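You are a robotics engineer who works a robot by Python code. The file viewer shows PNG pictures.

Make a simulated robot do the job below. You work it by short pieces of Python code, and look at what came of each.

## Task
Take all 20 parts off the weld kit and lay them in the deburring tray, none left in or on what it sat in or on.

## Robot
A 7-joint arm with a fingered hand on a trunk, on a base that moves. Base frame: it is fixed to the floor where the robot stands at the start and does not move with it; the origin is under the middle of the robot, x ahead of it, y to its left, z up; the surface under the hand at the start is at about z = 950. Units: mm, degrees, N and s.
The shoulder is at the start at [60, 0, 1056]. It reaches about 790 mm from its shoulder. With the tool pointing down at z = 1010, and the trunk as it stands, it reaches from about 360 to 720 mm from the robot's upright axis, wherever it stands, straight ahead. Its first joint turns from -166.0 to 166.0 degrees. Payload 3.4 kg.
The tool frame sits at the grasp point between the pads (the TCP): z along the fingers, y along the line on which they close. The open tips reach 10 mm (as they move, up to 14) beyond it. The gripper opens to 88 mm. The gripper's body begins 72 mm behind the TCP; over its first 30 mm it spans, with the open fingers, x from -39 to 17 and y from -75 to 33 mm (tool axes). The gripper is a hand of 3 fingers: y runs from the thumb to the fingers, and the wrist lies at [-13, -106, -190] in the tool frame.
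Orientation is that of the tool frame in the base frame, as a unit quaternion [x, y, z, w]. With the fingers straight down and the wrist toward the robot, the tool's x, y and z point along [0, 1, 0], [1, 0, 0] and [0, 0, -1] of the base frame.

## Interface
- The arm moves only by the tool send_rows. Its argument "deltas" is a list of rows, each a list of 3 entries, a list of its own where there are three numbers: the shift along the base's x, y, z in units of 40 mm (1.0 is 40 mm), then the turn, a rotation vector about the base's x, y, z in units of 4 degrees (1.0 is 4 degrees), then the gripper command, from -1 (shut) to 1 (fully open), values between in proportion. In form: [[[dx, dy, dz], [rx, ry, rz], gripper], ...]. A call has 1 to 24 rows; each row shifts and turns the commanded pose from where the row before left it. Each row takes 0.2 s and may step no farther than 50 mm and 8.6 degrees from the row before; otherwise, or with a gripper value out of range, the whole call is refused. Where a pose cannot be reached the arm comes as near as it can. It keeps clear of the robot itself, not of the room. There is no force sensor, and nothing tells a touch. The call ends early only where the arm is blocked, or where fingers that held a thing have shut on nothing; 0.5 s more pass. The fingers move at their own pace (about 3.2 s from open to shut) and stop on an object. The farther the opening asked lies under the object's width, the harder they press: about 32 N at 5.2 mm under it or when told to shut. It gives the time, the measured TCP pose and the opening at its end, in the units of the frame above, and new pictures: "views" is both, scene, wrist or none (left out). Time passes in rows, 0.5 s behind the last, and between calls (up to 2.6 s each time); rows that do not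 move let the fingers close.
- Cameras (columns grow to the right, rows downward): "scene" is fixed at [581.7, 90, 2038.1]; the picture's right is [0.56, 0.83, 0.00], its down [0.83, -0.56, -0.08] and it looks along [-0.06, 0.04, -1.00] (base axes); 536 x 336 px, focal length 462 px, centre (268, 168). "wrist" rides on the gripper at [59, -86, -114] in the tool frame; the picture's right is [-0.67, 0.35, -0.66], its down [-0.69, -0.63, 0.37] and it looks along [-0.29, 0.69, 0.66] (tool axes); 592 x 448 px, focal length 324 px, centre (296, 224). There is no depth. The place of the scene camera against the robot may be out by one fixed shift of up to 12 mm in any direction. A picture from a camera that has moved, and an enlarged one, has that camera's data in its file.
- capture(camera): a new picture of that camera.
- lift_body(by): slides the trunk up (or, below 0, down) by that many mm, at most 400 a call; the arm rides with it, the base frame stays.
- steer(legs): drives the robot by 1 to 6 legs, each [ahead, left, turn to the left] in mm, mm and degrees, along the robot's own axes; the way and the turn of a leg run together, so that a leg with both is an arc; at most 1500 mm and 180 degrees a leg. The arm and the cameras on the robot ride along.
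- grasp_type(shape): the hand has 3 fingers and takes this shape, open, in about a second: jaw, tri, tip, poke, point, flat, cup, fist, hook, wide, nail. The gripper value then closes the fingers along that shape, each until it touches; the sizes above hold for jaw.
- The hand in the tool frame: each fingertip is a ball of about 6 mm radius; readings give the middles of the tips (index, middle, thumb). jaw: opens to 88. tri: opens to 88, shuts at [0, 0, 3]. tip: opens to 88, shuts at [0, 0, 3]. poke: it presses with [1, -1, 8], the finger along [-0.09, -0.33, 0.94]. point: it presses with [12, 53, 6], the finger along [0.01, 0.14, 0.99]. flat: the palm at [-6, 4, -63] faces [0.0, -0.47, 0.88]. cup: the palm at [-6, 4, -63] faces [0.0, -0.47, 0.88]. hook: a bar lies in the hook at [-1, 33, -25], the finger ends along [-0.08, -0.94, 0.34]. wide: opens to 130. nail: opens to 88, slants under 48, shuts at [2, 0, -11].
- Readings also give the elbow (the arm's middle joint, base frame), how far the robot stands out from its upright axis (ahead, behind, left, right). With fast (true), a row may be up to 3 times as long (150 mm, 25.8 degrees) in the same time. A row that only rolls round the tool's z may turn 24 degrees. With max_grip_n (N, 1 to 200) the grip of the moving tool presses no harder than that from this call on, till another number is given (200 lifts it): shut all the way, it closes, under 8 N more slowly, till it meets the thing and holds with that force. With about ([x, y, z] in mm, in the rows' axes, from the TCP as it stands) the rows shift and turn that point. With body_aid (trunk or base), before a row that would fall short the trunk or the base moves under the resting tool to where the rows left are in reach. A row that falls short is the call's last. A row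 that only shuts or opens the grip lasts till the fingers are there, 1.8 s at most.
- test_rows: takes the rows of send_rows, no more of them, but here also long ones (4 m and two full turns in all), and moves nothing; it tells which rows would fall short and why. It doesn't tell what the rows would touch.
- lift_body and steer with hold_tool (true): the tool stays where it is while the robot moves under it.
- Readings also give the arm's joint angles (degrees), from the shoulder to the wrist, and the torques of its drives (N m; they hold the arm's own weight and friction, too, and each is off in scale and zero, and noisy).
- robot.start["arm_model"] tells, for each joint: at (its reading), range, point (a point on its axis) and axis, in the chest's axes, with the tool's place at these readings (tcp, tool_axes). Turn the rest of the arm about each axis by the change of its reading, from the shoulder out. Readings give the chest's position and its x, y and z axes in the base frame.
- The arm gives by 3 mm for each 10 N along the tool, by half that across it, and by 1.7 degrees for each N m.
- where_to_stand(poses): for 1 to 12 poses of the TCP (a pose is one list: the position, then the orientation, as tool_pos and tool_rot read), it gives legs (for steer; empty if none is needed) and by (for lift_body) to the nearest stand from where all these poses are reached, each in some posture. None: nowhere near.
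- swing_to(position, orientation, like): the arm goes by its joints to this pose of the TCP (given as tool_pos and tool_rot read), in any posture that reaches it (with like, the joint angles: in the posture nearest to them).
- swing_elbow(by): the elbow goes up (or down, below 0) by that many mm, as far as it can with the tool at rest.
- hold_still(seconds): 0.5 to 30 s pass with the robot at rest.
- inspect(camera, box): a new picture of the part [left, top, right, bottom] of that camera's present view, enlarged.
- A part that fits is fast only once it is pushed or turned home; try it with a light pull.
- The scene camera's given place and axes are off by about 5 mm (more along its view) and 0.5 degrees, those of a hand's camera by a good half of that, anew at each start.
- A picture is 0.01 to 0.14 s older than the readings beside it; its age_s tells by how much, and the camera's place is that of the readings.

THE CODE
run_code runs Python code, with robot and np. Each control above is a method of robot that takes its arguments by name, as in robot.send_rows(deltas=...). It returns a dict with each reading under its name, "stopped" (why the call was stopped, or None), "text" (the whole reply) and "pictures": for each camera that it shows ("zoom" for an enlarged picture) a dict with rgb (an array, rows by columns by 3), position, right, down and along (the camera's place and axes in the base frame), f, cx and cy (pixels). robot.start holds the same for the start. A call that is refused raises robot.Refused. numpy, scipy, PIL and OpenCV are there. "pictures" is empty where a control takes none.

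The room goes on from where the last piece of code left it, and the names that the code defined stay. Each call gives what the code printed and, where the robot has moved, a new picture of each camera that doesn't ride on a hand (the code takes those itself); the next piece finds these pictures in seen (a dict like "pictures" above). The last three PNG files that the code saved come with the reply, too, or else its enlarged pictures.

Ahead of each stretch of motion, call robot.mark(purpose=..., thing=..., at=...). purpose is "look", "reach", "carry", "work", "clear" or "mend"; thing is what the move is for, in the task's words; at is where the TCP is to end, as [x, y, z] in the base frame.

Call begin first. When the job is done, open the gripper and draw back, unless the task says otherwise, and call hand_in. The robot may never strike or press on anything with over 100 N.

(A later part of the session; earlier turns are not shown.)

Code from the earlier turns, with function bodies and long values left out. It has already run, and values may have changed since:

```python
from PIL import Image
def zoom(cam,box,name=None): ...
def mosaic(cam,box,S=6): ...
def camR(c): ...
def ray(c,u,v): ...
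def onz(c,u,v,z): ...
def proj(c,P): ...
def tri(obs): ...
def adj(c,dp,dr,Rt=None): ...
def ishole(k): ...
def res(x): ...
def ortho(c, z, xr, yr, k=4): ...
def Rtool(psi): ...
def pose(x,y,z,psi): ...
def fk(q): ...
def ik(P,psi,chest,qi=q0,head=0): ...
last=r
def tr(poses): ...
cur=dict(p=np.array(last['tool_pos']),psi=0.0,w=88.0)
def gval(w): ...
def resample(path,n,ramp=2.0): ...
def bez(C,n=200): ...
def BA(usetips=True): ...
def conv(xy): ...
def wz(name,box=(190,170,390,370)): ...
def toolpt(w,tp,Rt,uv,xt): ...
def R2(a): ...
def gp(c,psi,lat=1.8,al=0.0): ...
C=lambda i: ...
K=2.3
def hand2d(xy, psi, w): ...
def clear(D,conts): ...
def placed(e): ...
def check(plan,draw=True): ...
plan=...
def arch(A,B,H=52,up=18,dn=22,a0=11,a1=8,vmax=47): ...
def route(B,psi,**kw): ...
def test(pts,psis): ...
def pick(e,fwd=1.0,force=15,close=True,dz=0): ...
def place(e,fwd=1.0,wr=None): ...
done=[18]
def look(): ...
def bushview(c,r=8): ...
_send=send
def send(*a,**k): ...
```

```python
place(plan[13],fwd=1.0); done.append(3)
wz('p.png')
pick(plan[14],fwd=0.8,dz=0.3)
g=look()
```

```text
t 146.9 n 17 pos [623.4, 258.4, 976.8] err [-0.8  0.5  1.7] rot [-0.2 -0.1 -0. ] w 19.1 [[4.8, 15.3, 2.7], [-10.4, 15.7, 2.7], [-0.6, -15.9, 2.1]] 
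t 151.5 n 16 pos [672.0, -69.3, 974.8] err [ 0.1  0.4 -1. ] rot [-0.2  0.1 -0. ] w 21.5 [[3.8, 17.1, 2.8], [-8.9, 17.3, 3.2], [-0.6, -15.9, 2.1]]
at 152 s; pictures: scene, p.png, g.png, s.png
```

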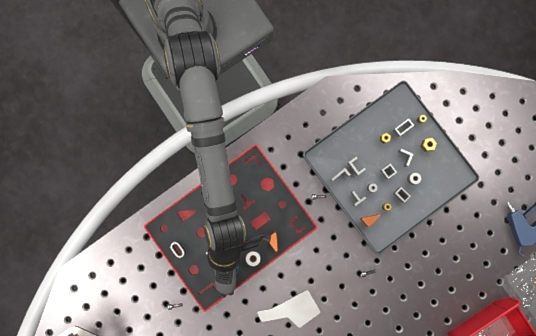

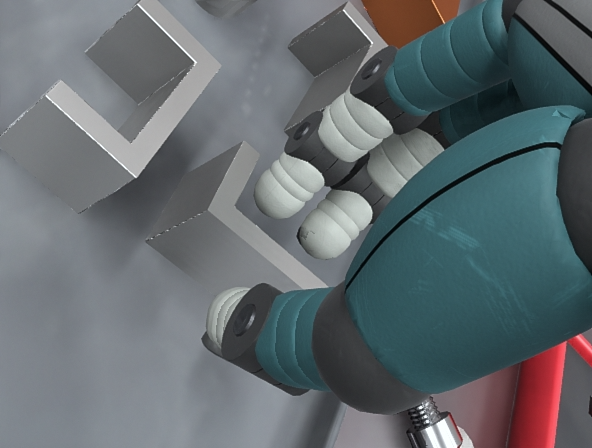

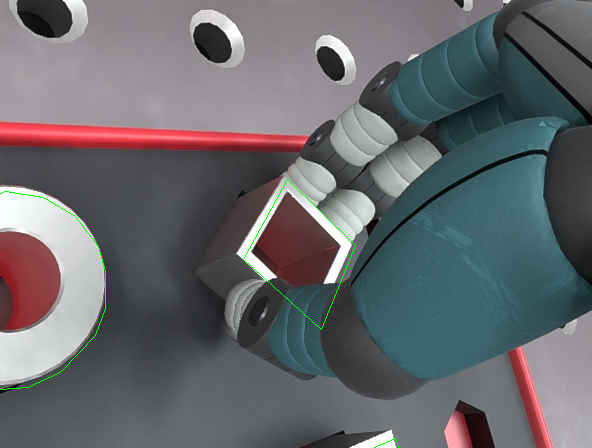

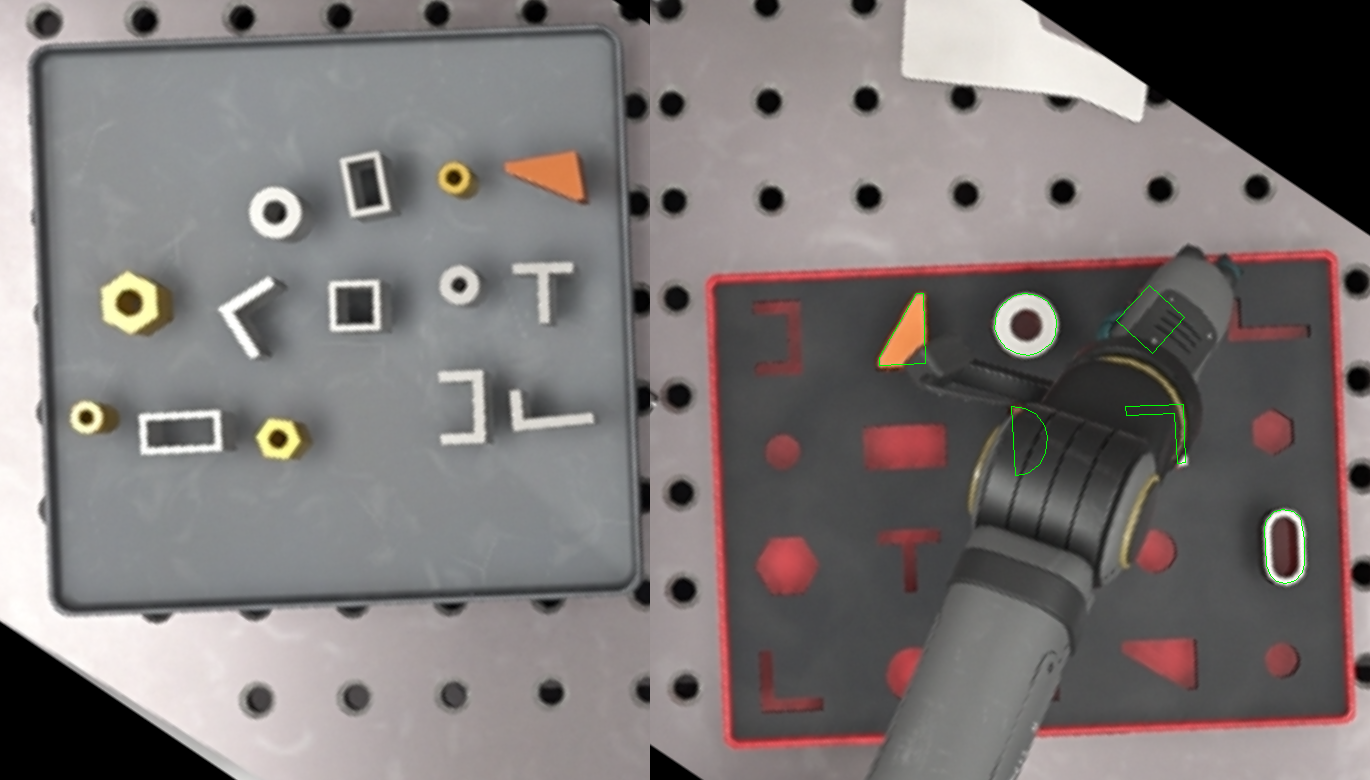

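```python
place(plan[14],fwd=0.3); done.append(0)
pick(plan[15],fwd=0.5,dz=0.3)
g=look()
```

```text
t 156.5 n 18 pos [621.2, 350.3, 975.5] err [-1.   0.9  0.7] rot [ 0.  -0.2 -0. ] w 34.5 [[4.3, 22.6, 3.5], [-10.1, 23.7, 3.9], [-1.1, -24.3, 2.1]] 
t 161.5 n 18 pos [625.2, -70.2, 976.8] err [-0.4 -1.2  1. ] rot [ 0.  -0.2 -0. ] w 1.1 [[7.0, 5.5, 3.2], [-9.3, 6.6, 3.2], [0.5, -6.7, 2.2]]
at 162 s; pictures: scene, g.png, s.png
```

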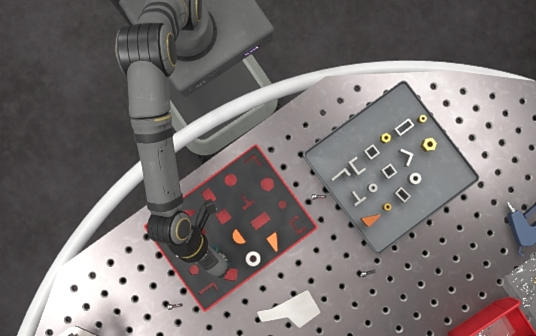

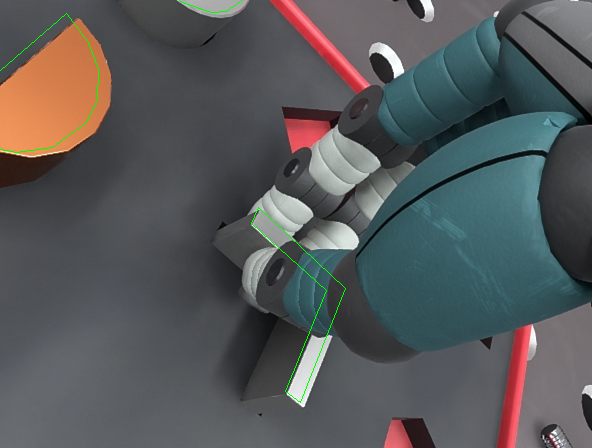

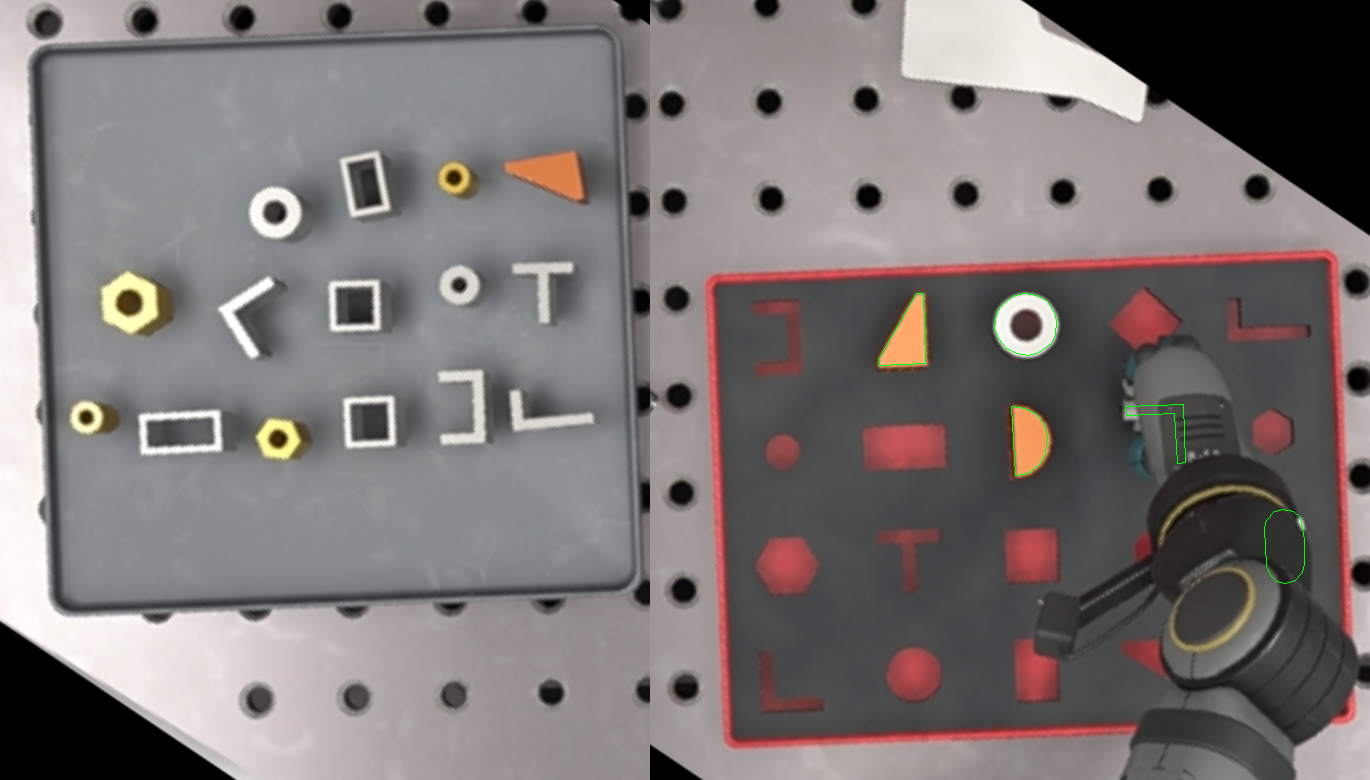

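```python
cur['zg']=976.4
place(plan[15],fwd=0.5); done.append(5)
plan[16]=(2,'large steel ring',gp(C(2),-35,lat=1.3),-35,43,(561,424),-25)
pick(plan[16],fwd=1.5,dz=0.3)
g=look()
```

```text
t 166.9 n 21 pos [574.7, 483.7, 976.9] err [0.4 0.1 0.5] rot [ 0.  0. -0.] w 17.3 [[6.0, 15.6, 4.0], [-8.9, 15.4, 4.2], [-0.4, -15.7, 2.6]] 
t 172.2 n 19 pos [670.7, -7.7, 975.6] err [ 0.6 -0.2 -0.2] rot [0.  0.  0.2] w 25.7 [[5.6, 18.4, 2.6], [-9.0, 17.7, 2.3], [0.2, -19.7, 1.8]]
at 172 s; pictures: scene, g.png, s.png
```

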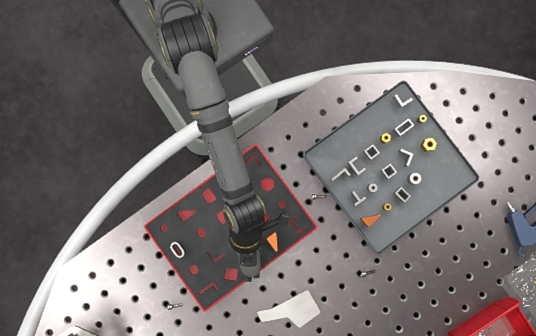

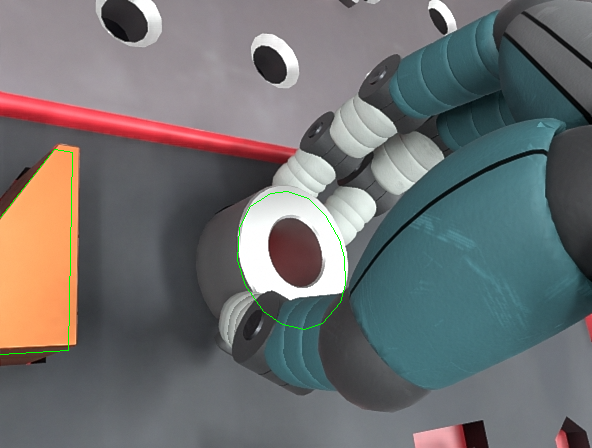

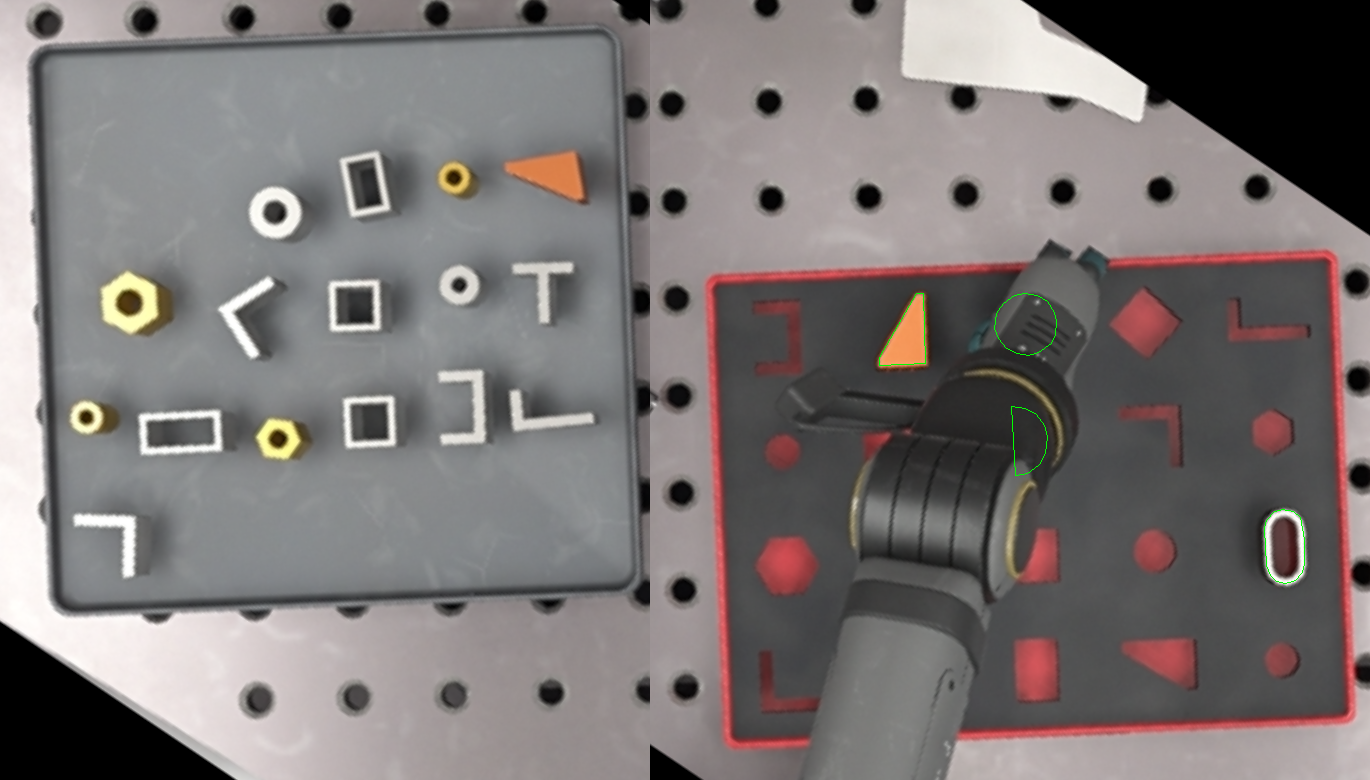

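```python
plan[16]=(2,'large steel ring',gp(C(2),-35,lat=1.3),-35,43,(562,423),-42)
plan[17]=(10,'oval tube',gp(C(10),-90+K,lat=1.3),-90+K,31,(566,364),-75)
plan[18]=(6,'half-round piece',np.array([611.3,-10.1]),-90+K,29,(570,314),-80)
plan[19]=(1,'copper gusset',np.array([661.3,52.0]),-90+K+8,32,(574,264),-75)
import io,contextlib
b=io.StringIO()
with contextlib.redirect_stdout(b): check(plan)
print('\n'.join(b.getvalue().splitlines()[-4:]))
place(plan[16],fwd=1.5); done.append(2)
pick(plan[17],fwd=0.8,dz=0.3)
print(last['text'])
g=look()
```

```text
2 large steel ring own 5.5 kit 11.6 6 | tray 7.5 7 part 26.6 5 wall 14.5 reach 469 481
10 oval tube own 5.3 kit 95.3 6 | tray 9.0 2 part 25.9 0 wall 13.2 reach 463 507
6 half-round piece own 5.3 kit 38.4 1 | tray 7.6 10 part 22.9 4 wall 16.1 reach 478 492
1 copper gusset own 3.1 kit 99 None | tray 6.8 6 part 28.2 3 wall 16.5 reach 509 456
t 176.9 n 18 pos [563.9, 424.1, 974.2] err [-0.1  1.3 -1.4] rot [-0.1 -0.2  0.1] w 42.3 [[5.1, 27.1, 3.7], [-9.4, 26.2, 2.7], [0.3, -27.4, 1.8]] 
t 183.3 n 21 pos [558.1, -137.8, 976.6] err [-0.3  0.1  0.8] rot [ 0.2  0.  -0. ] w 13.9 [[5.8, 12.4, 3.2], [-10.2, 11.7, 4.6], [0.3, -15.5, 1.8]] 
t: 183.3
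tool_pos: [558.1, -137.8, 976.6]
tool_rot: [1.0, 0.02, 0.0, -0.002]
width: 13.9
shape: jaw
fingertips: [[5.8, 12.4, 3.2], [-10.2, 11.7, 4.6], [0.3, -15.5, 1.8]]
joint angles: [5.5, 34.1, -26.9, 82.1, -22.6, 50.5, 73.9]
joint torques: [-1.18, -8.22, -0.85, -4.14, -0.11, -0.04, 0.07]
elbow: [292.2, 129.4, 1253.0]
joints allow a turn about the tool's z of: [50.0, -140.0]
trunk travel left (down, up): [-529.0, 61.0]
robot x, y, heading: [58.1, 162.9, -0.1]
stands out: [571.0, 268.0, 278.0, 344.0]
chest position: [57.6, 158.6, 1055.8]
chest axes: [[1.0, 0.0001, 0.0001], [-0.0001, 1.0, 0.0], [-0.0001, 0.0, 1.0]]
at 183 s; pictures: scene, lay.png, g.png, s.png
```

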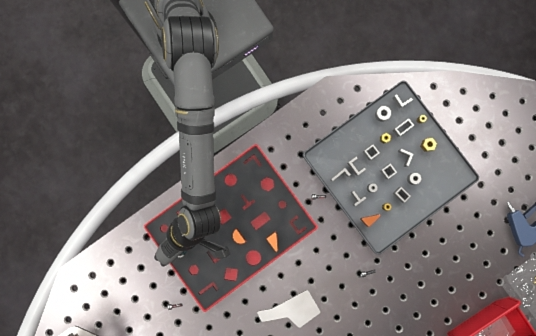

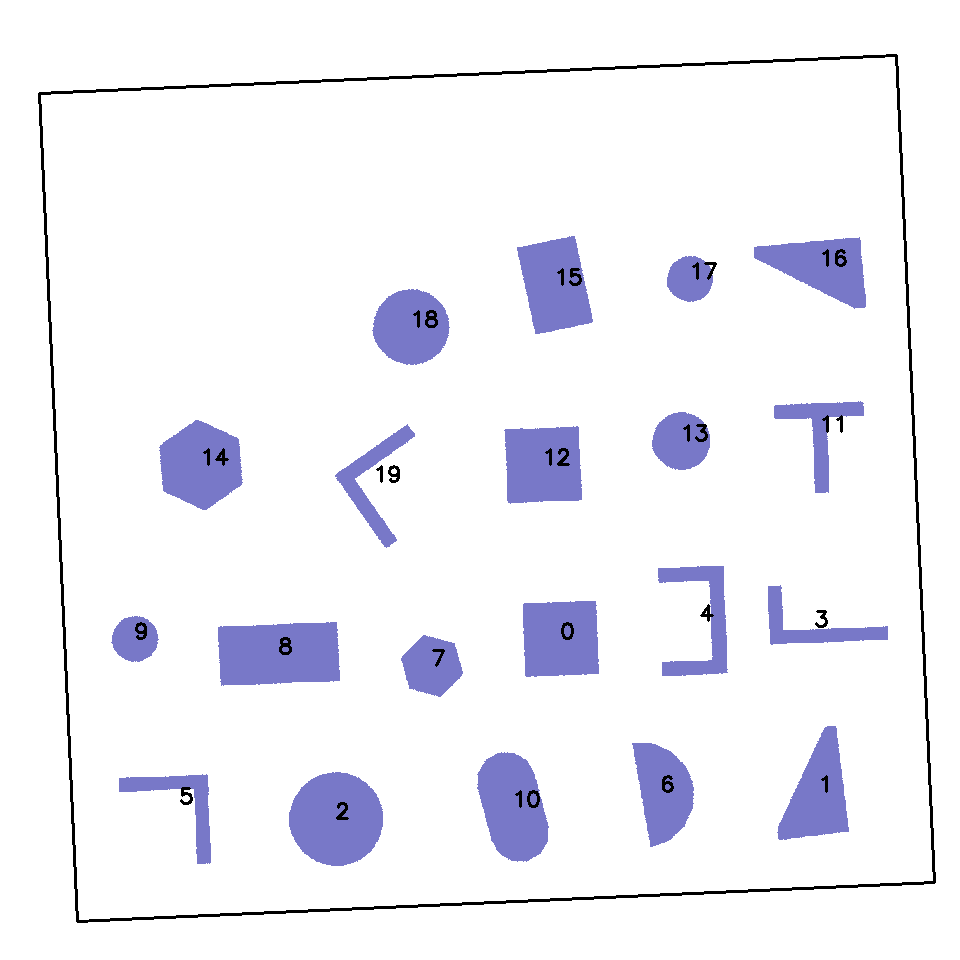

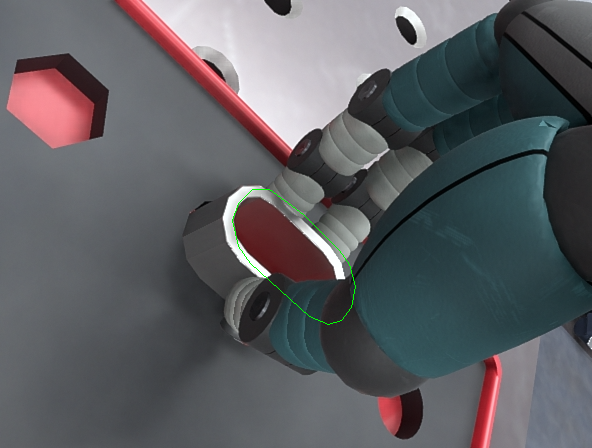

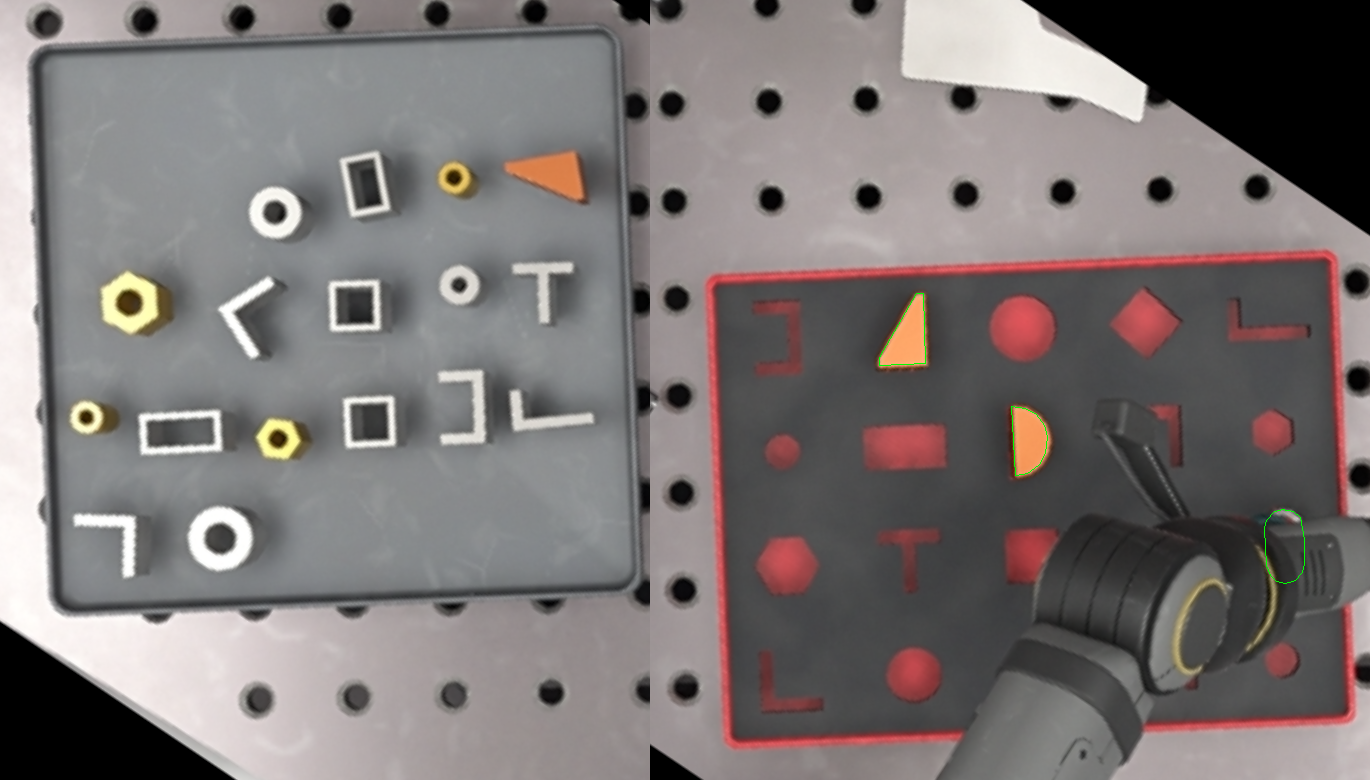

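```python
cur['zg']=976.0
plan[17]=(10,'oval tube',gp(C(10),-90+K,lat=1.3),-90+K,31,(567,363),-90+K)
plan[18]=(6,'half-round piece',np.array([611.3,-10.1]),-90+K,29,(571,312),-90+K)
plan[19]=(1,'copper gusset',np.array([661.3,51.9]),-96,32,(575,262),-94)
b=io.StringIO()
with contextlib.redirect_stdout(b): check(plan)
print('\n'.join(b.getvalue().splitlines()[-3:]))
place(plan[17],fwd=1.3); done.append(10)
pick(plan[18],fwd=0.8,dz=0.3)
g=look()
```

```text
10 oval tube own 5.3 kit 95.3 6 | tray 9.8 2 part 24.1 0 wall 13.8 reach 463 529
6 half-round piece own 5.3 kit 38.4 1 | tray 7.7 10 part 21.9 4 wall 17.0 reach 478 505
1 copper gusset own 5.1 kit 99 None | tray 7.3 6 part 27.8 3 wall 17.9 reach 539 490
t 189.3 n 20 pos [569.6, 362.0, 976.2] err [1.2 0.3 0.2] rot [-0.1 -0.1 -0. ] w 29.7 [[5.0, 21.3, 2.9], [-9.6, 20.1, 3.5], [-0.4, -22.1, 2.5]] 
t 194.3 n 17 pos [611.9, -10.4, 976.4] err [0.6 0.5 0.6] rot [-0.1 -0.  -0. ] w 10.6 [[5.4, 10.9, 3.1], [-9.1, 10.0, 4.1], [0.4, -14.6, 2.8]]
at 194 s; pictures: scene, lay.png, g.png, s.png
```

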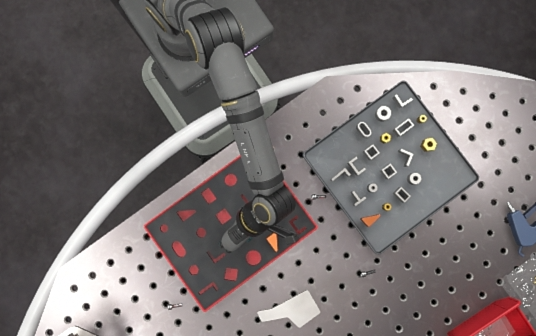

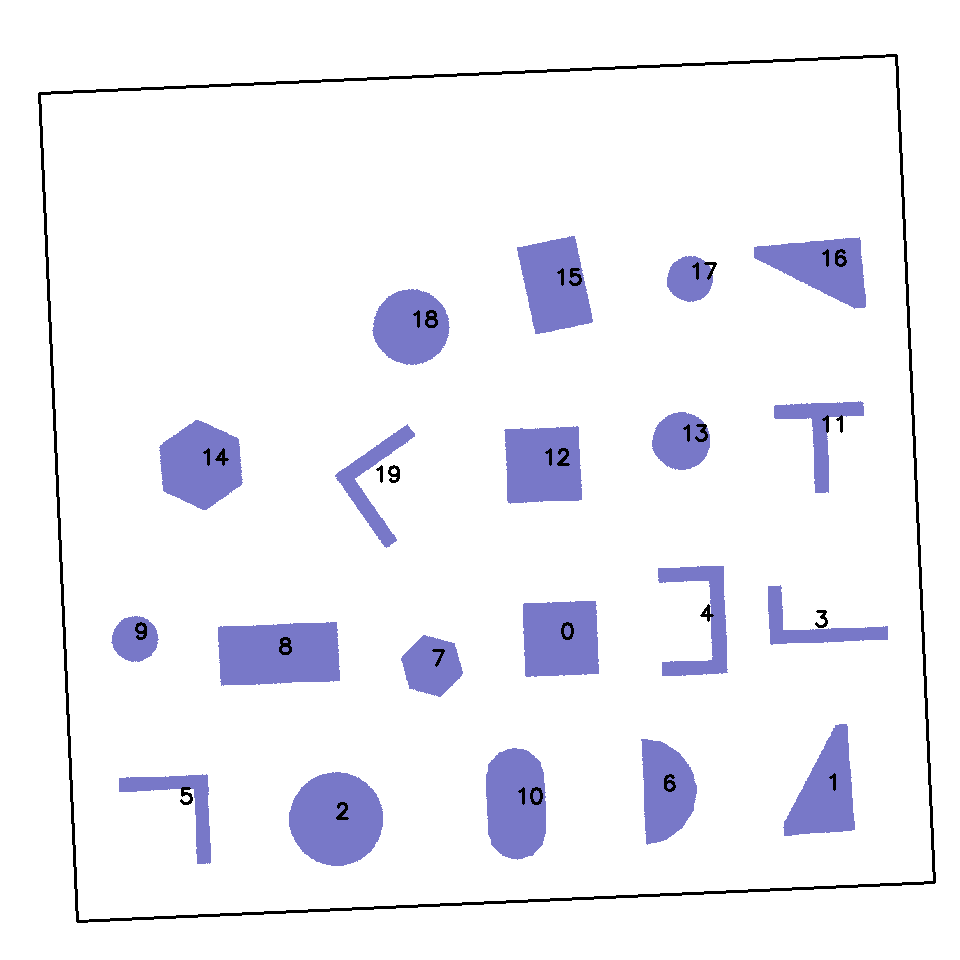

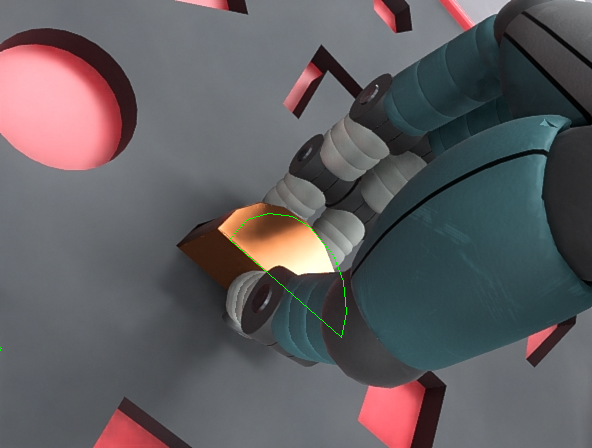

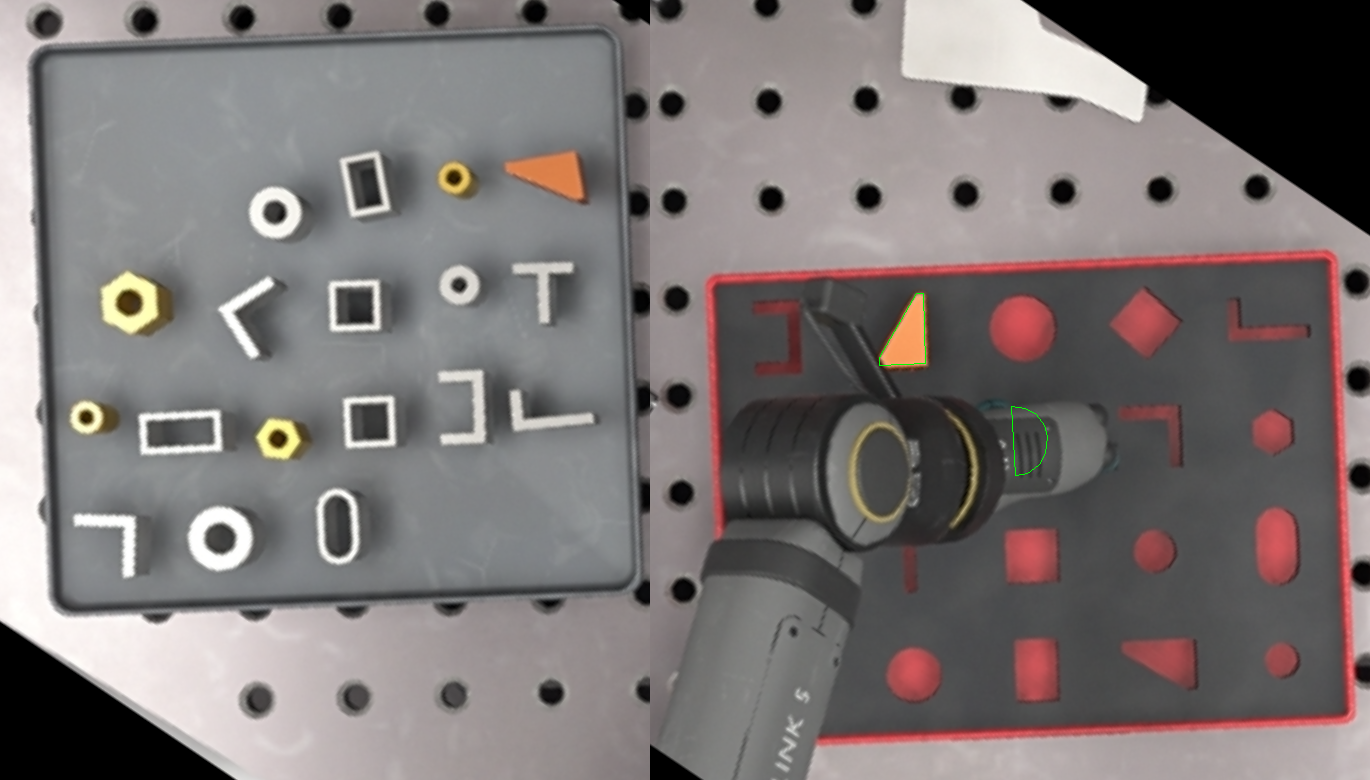

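```python
cur['zg']=976.0
place(plan[18],fwd=1.5); done.append(6)
plan[19]=(1,'copper gusset',np.array([662.8,51.7]),-96,32,(575,262),-94)
pick(plan[19],fwd=0.8,dz=0.0)
g=look()
```

```text
t 198.5 n 16 pos [573.8, 308.5, 976.6] err [ 1.1 -1.6  0.6] rot [-0.1 -0.1 -0. ] w 29.1 [[6.5, 21.3, 2.7], [-9.4, 20.7, 2.9], [0.5, -22.5, 3.3]] 
t 203.2 n 15 pos [663.9, 49.4, 975.0] err [ 1.2 -1.5 -0.5] rot [0.  0.1 0.3] w 13.2 [[3.6, 10.8, 3.4], [-8.6, 12.8, 3.5], [0.9, -11.9, 1.8]]
at 203 s; pictures: scene, g.png, s.png
```

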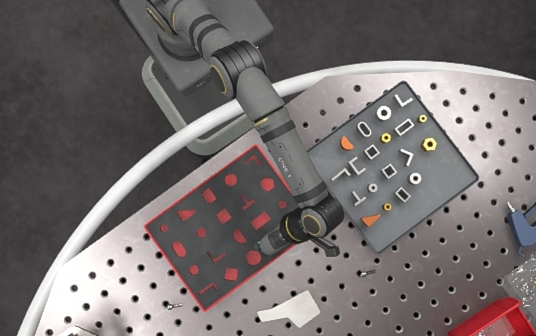

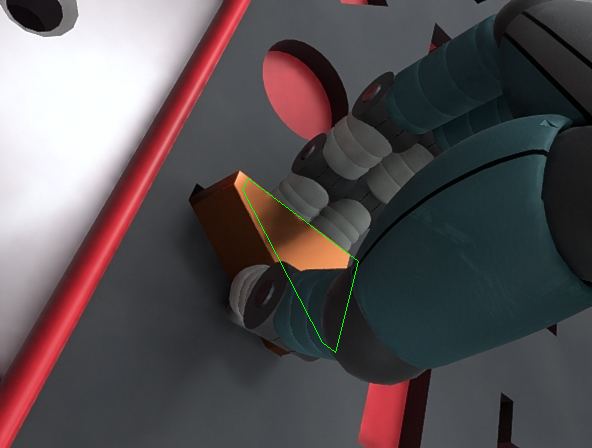

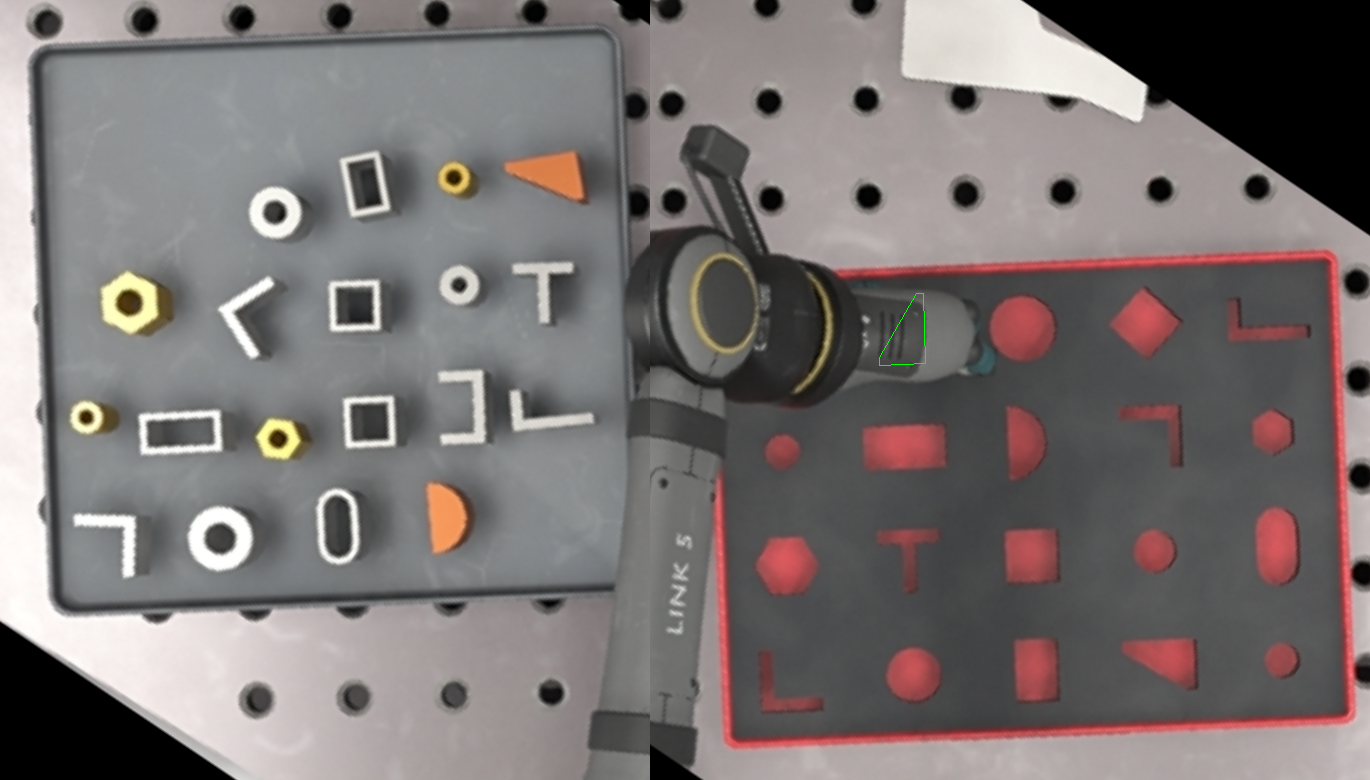

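```python
plan[19]=(1,'copper gusset',np.array([662.8,51.7]),-96,32,(573,260),-78)
place(plan[19],fwd=1.0); done.append(1)
wz('p.png')
A=cur['p'].copy(); E=np.array([480,190,1110.])
path=np.vstack([np.linspace(A,A+[0,0,25],20)[:-1],bez([A+[0,0,25],A+[0,0,85],E])])
pts,u=resample(path,8,2.5); ps=cur['psi']+0*u
test(pts,ps)
robot.mark(purpose='clear',thing='deburring tray',at=E.tolist())
send(pts,ps,[32,32,32]+[88]*5)
F=mosaic('scene',[130,60,500,330],S=3); Image.fromarray(F['rgb']).save('f.png')
```

```text
t 207.1 n 14 pos [570.8, 259.3, 974.3] err [-0.7 -1.5 -0.7] rot [0.  0.  0.1] w 30.8 [[5.4, 21.9, 4.2], [-9.6, 22.0, 3.1], [0.0, -23.2, 2.9]] 
t 209.5 n 8 pos [478.7, 190.8, 1110.8] err [-1.3  0.8  0.8] rot [0.  0.  0.1] w 88.1 [[4.8, 49.9, 2.6], [-9.3, 49.1, 2.8], [0.2, -49.8, 1.1]]
at 210 s; pictures: scene, p.png, f.png
```

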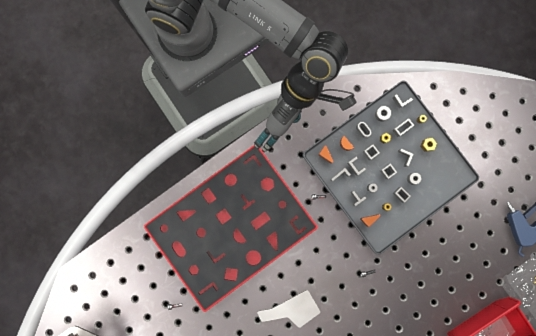

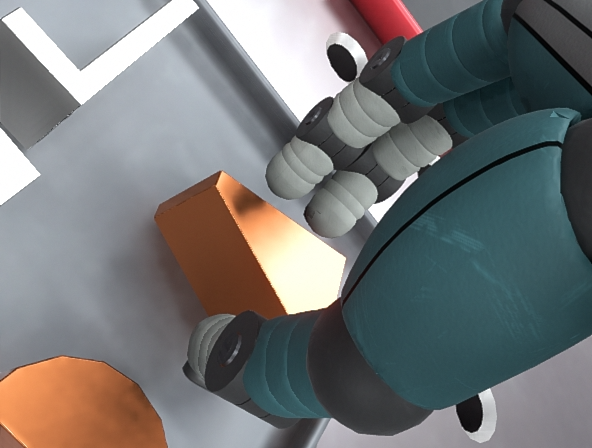

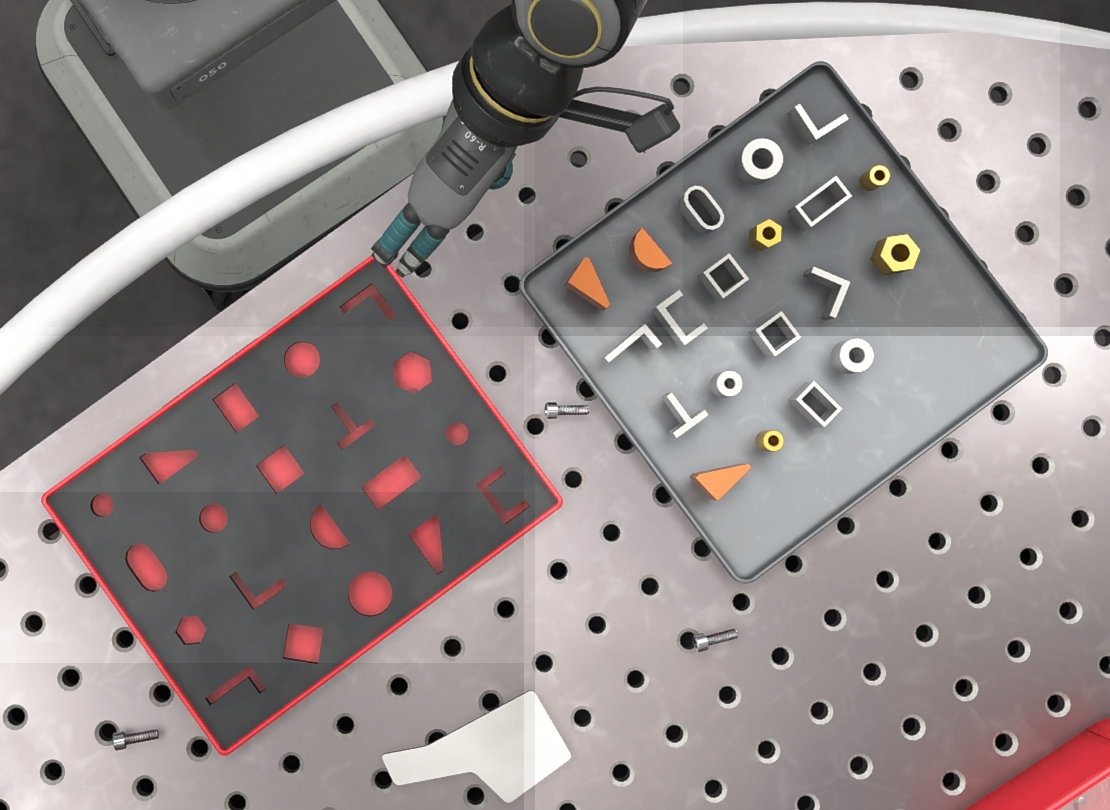

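Request:
hand_in()

```text
Handed in.
```

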